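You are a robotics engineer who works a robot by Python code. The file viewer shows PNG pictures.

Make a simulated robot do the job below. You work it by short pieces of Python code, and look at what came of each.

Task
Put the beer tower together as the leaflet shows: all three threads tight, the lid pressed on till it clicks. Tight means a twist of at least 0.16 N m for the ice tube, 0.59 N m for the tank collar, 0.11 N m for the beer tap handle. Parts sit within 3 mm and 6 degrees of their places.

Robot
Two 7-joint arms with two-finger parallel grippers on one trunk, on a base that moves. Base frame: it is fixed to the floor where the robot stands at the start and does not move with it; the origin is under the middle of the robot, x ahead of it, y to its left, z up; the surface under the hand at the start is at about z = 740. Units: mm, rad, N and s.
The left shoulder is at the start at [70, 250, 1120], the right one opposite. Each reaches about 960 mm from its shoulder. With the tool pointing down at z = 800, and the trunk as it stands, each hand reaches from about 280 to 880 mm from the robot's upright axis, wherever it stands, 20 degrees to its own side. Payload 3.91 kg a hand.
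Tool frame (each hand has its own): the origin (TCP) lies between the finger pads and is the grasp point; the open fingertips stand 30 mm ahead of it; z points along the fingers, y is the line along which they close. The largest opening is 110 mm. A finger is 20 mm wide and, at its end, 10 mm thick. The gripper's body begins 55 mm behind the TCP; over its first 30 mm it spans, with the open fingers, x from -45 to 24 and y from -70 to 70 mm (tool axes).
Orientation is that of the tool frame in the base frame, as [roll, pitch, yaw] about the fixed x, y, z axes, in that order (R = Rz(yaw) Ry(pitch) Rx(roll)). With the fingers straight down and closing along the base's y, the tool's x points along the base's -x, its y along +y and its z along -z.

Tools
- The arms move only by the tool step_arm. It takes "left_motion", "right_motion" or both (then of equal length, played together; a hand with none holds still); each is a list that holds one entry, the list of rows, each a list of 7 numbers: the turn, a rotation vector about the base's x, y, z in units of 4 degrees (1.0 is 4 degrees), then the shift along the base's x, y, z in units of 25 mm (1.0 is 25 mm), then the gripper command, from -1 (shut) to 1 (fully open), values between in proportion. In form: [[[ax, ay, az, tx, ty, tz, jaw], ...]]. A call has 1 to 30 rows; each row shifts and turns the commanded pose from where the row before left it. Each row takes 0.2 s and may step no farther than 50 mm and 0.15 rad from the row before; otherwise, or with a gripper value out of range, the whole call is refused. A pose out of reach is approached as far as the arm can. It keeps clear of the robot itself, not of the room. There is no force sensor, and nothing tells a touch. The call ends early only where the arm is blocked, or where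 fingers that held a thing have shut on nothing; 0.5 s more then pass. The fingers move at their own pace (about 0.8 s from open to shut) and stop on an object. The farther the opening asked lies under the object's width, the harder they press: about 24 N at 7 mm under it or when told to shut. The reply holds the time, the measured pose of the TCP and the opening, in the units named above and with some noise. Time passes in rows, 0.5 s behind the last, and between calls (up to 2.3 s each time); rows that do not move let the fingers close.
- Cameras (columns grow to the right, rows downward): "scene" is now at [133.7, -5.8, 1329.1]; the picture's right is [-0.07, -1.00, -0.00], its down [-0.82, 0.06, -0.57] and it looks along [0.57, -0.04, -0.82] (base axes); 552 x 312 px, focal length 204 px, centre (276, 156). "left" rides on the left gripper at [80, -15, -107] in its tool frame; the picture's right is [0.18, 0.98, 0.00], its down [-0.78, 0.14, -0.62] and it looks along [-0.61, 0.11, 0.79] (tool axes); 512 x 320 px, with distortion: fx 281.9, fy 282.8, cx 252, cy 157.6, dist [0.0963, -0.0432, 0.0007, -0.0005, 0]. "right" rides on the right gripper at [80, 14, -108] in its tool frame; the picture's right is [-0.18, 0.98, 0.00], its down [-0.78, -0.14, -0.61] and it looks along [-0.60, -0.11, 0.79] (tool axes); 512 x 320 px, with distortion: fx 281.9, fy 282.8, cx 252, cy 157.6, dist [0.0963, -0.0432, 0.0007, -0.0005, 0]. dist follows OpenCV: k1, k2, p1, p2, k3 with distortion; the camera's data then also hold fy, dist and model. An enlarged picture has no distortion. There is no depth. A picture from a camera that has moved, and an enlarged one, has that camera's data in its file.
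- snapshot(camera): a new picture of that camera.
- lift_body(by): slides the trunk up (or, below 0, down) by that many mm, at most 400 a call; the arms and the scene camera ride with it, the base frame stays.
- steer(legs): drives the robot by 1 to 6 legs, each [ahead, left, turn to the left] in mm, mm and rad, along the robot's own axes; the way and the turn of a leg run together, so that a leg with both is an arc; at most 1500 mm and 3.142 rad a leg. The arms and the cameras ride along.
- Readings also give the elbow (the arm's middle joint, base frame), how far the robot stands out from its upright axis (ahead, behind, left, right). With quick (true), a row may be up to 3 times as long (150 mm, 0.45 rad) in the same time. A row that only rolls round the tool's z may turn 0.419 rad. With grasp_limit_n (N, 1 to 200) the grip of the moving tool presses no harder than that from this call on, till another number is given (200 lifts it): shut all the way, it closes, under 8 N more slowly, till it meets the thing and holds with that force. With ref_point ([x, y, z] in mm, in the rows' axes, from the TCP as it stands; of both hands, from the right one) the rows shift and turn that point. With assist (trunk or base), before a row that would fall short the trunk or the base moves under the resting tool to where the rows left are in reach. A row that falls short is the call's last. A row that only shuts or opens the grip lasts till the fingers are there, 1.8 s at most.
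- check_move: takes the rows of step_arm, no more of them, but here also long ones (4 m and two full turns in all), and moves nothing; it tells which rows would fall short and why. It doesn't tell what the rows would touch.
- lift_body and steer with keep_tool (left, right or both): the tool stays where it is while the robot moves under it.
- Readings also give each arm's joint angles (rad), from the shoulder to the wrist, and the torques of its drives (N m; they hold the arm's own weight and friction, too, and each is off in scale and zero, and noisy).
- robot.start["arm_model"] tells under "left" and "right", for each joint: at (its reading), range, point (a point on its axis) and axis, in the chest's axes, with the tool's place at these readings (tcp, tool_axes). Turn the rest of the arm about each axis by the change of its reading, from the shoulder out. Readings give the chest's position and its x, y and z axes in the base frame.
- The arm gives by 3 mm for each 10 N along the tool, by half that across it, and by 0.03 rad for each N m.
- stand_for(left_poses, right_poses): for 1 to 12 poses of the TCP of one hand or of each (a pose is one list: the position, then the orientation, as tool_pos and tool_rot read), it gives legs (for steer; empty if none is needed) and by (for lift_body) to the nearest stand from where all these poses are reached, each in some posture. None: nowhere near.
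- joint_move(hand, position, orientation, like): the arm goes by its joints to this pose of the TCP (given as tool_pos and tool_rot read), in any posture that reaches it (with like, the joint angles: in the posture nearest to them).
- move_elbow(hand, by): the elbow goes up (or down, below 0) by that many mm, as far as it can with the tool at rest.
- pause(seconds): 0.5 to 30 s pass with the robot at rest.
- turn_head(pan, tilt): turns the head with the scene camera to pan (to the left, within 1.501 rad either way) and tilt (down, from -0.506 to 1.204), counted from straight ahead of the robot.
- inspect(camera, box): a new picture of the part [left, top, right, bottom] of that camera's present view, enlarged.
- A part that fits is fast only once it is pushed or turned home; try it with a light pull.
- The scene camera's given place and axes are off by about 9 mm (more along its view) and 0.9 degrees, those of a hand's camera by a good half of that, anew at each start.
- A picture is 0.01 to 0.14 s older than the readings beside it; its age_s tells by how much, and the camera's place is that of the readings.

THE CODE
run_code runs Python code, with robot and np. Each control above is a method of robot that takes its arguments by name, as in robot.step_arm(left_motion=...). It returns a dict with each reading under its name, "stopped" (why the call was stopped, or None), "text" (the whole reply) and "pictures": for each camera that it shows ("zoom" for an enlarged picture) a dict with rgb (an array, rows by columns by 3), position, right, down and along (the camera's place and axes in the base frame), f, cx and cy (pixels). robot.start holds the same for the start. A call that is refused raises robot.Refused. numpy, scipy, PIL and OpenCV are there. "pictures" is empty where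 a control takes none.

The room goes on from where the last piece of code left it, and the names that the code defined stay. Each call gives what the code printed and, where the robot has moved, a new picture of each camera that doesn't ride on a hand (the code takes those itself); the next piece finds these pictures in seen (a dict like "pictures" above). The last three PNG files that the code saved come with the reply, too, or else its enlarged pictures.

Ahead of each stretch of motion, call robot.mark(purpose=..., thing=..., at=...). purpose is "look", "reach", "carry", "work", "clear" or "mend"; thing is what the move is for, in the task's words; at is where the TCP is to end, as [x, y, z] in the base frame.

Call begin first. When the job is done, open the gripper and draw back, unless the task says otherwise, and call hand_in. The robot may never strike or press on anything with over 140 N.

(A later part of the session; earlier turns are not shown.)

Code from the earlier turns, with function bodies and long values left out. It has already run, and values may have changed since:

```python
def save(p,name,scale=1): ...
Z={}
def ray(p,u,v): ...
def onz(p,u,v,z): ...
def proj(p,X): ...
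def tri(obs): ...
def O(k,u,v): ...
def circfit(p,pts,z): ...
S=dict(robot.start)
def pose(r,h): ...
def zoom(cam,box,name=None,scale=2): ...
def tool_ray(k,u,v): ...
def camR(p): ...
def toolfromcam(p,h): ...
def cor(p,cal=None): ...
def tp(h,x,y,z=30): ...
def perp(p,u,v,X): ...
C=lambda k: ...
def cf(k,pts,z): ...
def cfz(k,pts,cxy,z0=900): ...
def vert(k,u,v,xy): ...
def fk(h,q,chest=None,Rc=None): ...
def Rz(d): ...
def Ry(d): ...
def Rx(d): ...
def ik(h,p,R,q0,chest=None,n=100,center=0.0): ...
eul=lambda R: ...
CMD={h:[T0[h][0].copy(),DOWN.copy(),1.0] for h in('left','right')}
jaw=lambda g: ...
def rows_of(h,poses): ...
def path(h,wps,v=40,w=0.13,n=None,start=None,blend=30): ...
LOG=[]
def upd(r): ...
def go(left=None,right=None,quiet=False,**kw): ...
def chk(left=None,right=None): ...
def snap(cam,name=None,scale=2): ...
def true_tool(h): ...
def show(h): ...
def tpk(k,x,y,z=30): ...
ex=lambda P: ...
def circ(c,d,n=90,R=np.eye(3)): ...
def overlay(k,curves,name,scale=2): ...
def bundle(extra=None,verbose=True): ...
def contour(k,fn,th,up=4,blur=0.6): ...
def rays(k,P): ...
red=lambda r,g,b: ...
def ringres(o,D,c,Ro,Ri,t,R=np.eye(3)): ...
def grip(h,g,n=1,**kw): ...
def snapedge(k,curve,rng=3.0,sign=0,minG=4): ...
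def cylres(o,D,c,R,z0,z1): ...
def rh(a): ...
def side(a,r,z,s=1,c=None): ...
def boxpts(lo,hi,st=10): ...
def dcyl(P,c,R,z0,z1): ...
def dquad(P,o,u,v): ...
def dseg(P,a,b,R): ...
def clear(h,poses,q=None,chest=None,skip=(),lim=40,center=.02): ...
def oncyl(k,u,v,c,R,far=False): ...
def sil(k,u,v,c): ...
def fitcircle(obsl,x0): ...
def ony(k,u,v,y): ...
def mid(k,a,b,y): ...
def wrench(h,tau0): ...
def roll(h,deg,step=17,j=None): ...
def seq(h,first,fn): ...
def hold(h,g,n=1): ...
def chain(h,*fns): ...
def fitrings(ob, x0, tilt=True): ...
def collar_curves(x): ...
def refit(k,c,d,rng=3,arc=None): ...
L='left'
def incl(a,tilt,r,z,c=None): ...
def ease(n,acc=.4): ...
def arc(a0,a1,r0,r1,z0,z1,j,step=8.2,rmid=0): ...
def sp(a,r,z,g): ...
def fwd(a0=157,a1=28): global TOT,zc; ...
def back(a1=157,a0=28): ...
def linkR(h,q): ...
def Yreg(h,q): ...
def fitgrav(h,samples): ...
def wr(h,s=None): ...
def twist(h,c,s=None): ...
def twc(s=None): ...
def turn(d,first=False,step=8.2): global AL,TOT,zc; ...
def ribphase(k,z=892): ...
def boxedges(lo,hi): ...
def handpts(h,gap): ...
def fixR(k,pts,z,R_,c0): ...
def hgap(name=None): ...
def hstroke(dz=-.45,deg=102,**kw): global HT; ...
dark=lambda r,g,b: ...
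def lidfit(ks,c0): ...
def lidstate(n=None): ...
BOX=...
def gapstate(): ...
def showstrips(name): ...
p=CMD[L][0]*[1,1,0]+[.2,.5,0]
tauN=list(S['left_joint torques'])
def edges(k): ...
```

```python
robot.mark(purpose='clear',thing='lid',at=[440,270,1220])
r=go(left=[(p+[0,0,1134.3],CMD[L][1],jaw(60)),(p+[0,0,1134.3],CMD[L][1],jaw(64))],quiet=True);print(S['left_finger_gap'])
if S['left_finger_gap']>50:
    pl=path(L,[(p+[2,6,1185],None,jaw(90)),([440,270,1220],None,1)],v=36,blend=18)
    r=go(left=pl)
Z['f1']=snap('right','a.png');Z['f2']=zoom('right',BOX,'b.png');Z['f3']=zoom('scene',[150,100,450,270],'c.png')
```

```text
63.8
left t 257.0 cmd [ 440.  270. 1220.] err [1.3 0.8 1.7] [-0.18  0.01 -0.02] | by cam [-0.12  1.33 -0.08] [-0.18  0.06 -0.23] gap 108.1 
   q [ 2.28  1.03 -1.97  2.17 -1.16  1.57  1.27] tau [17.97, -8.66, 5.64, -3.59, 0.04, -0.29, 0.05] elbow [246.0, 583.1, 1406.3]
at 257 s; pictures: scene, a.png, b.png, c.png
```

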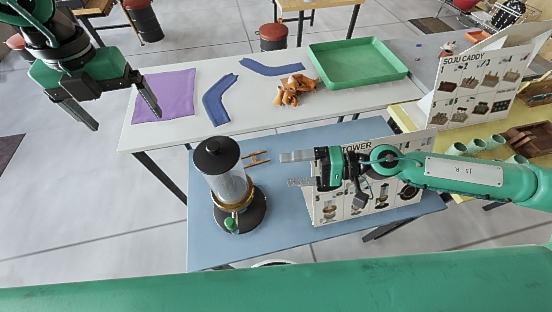

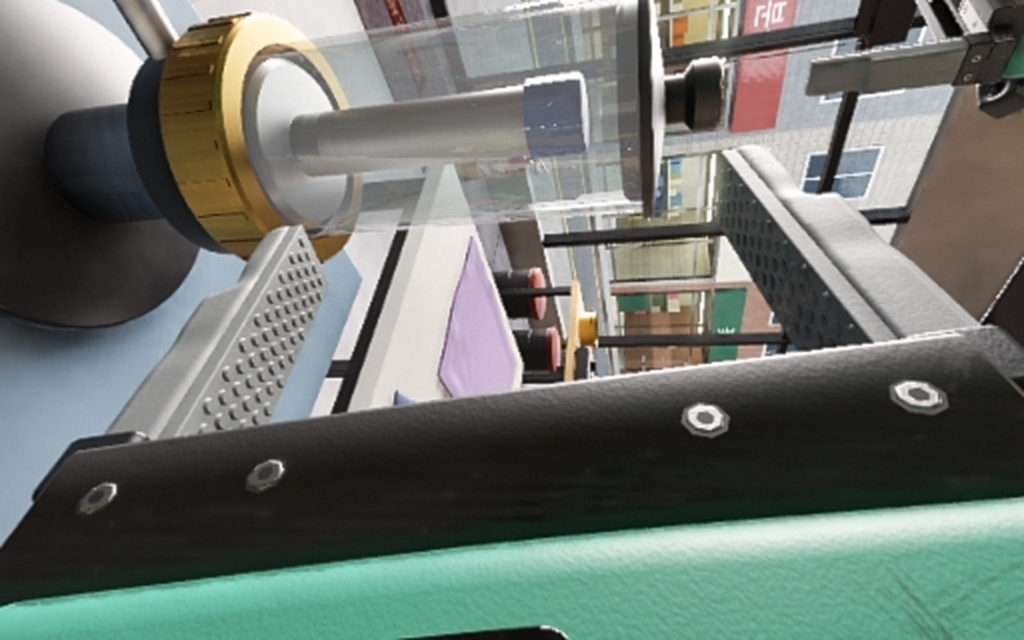

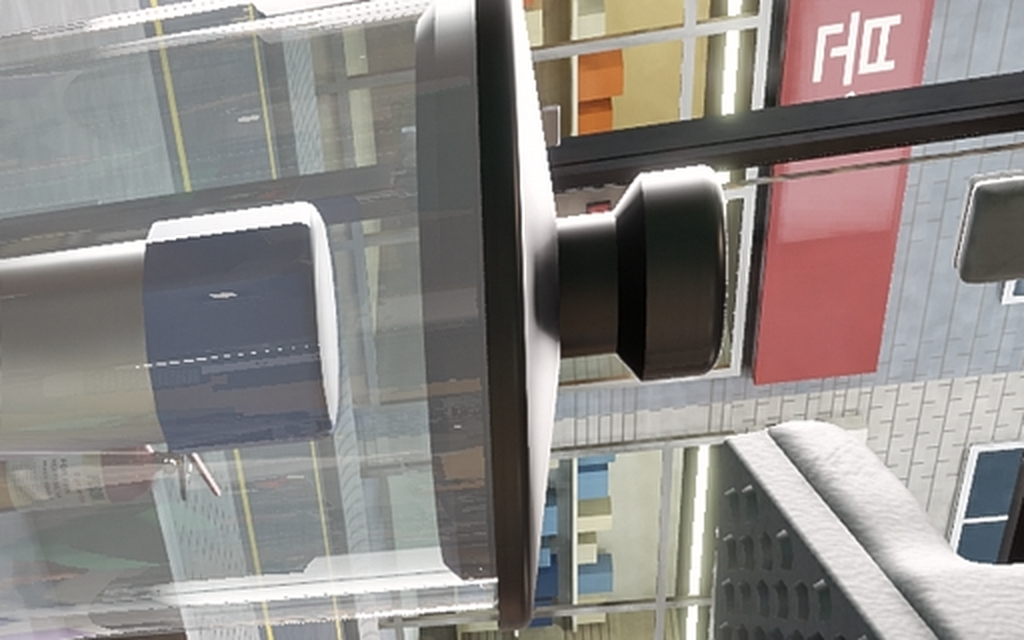

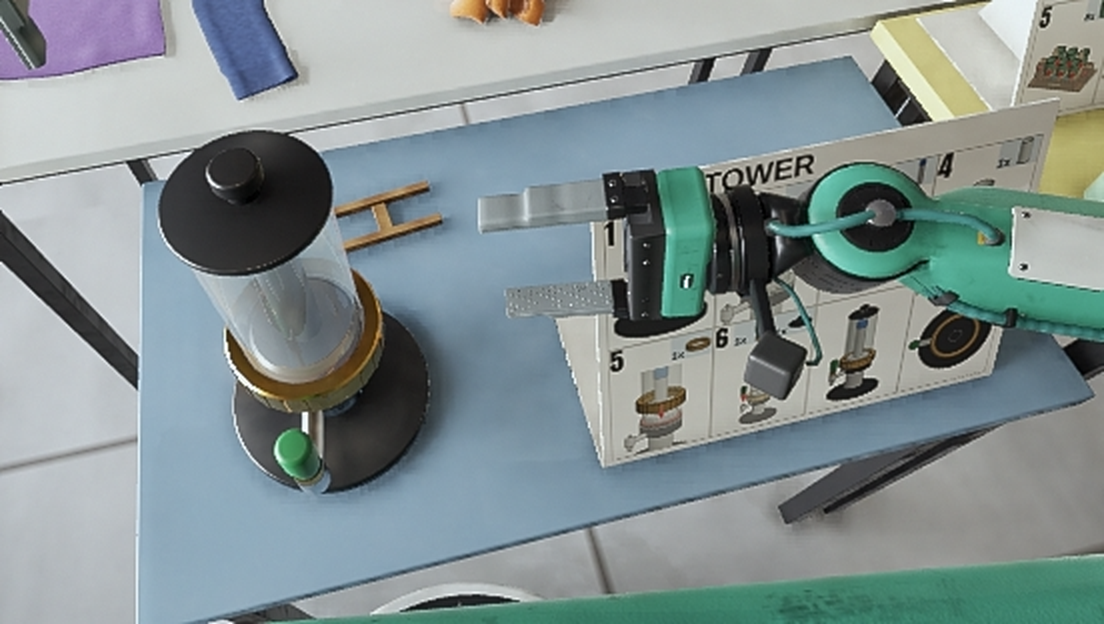

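Request:
hand_in()

```text
Handed in.
```

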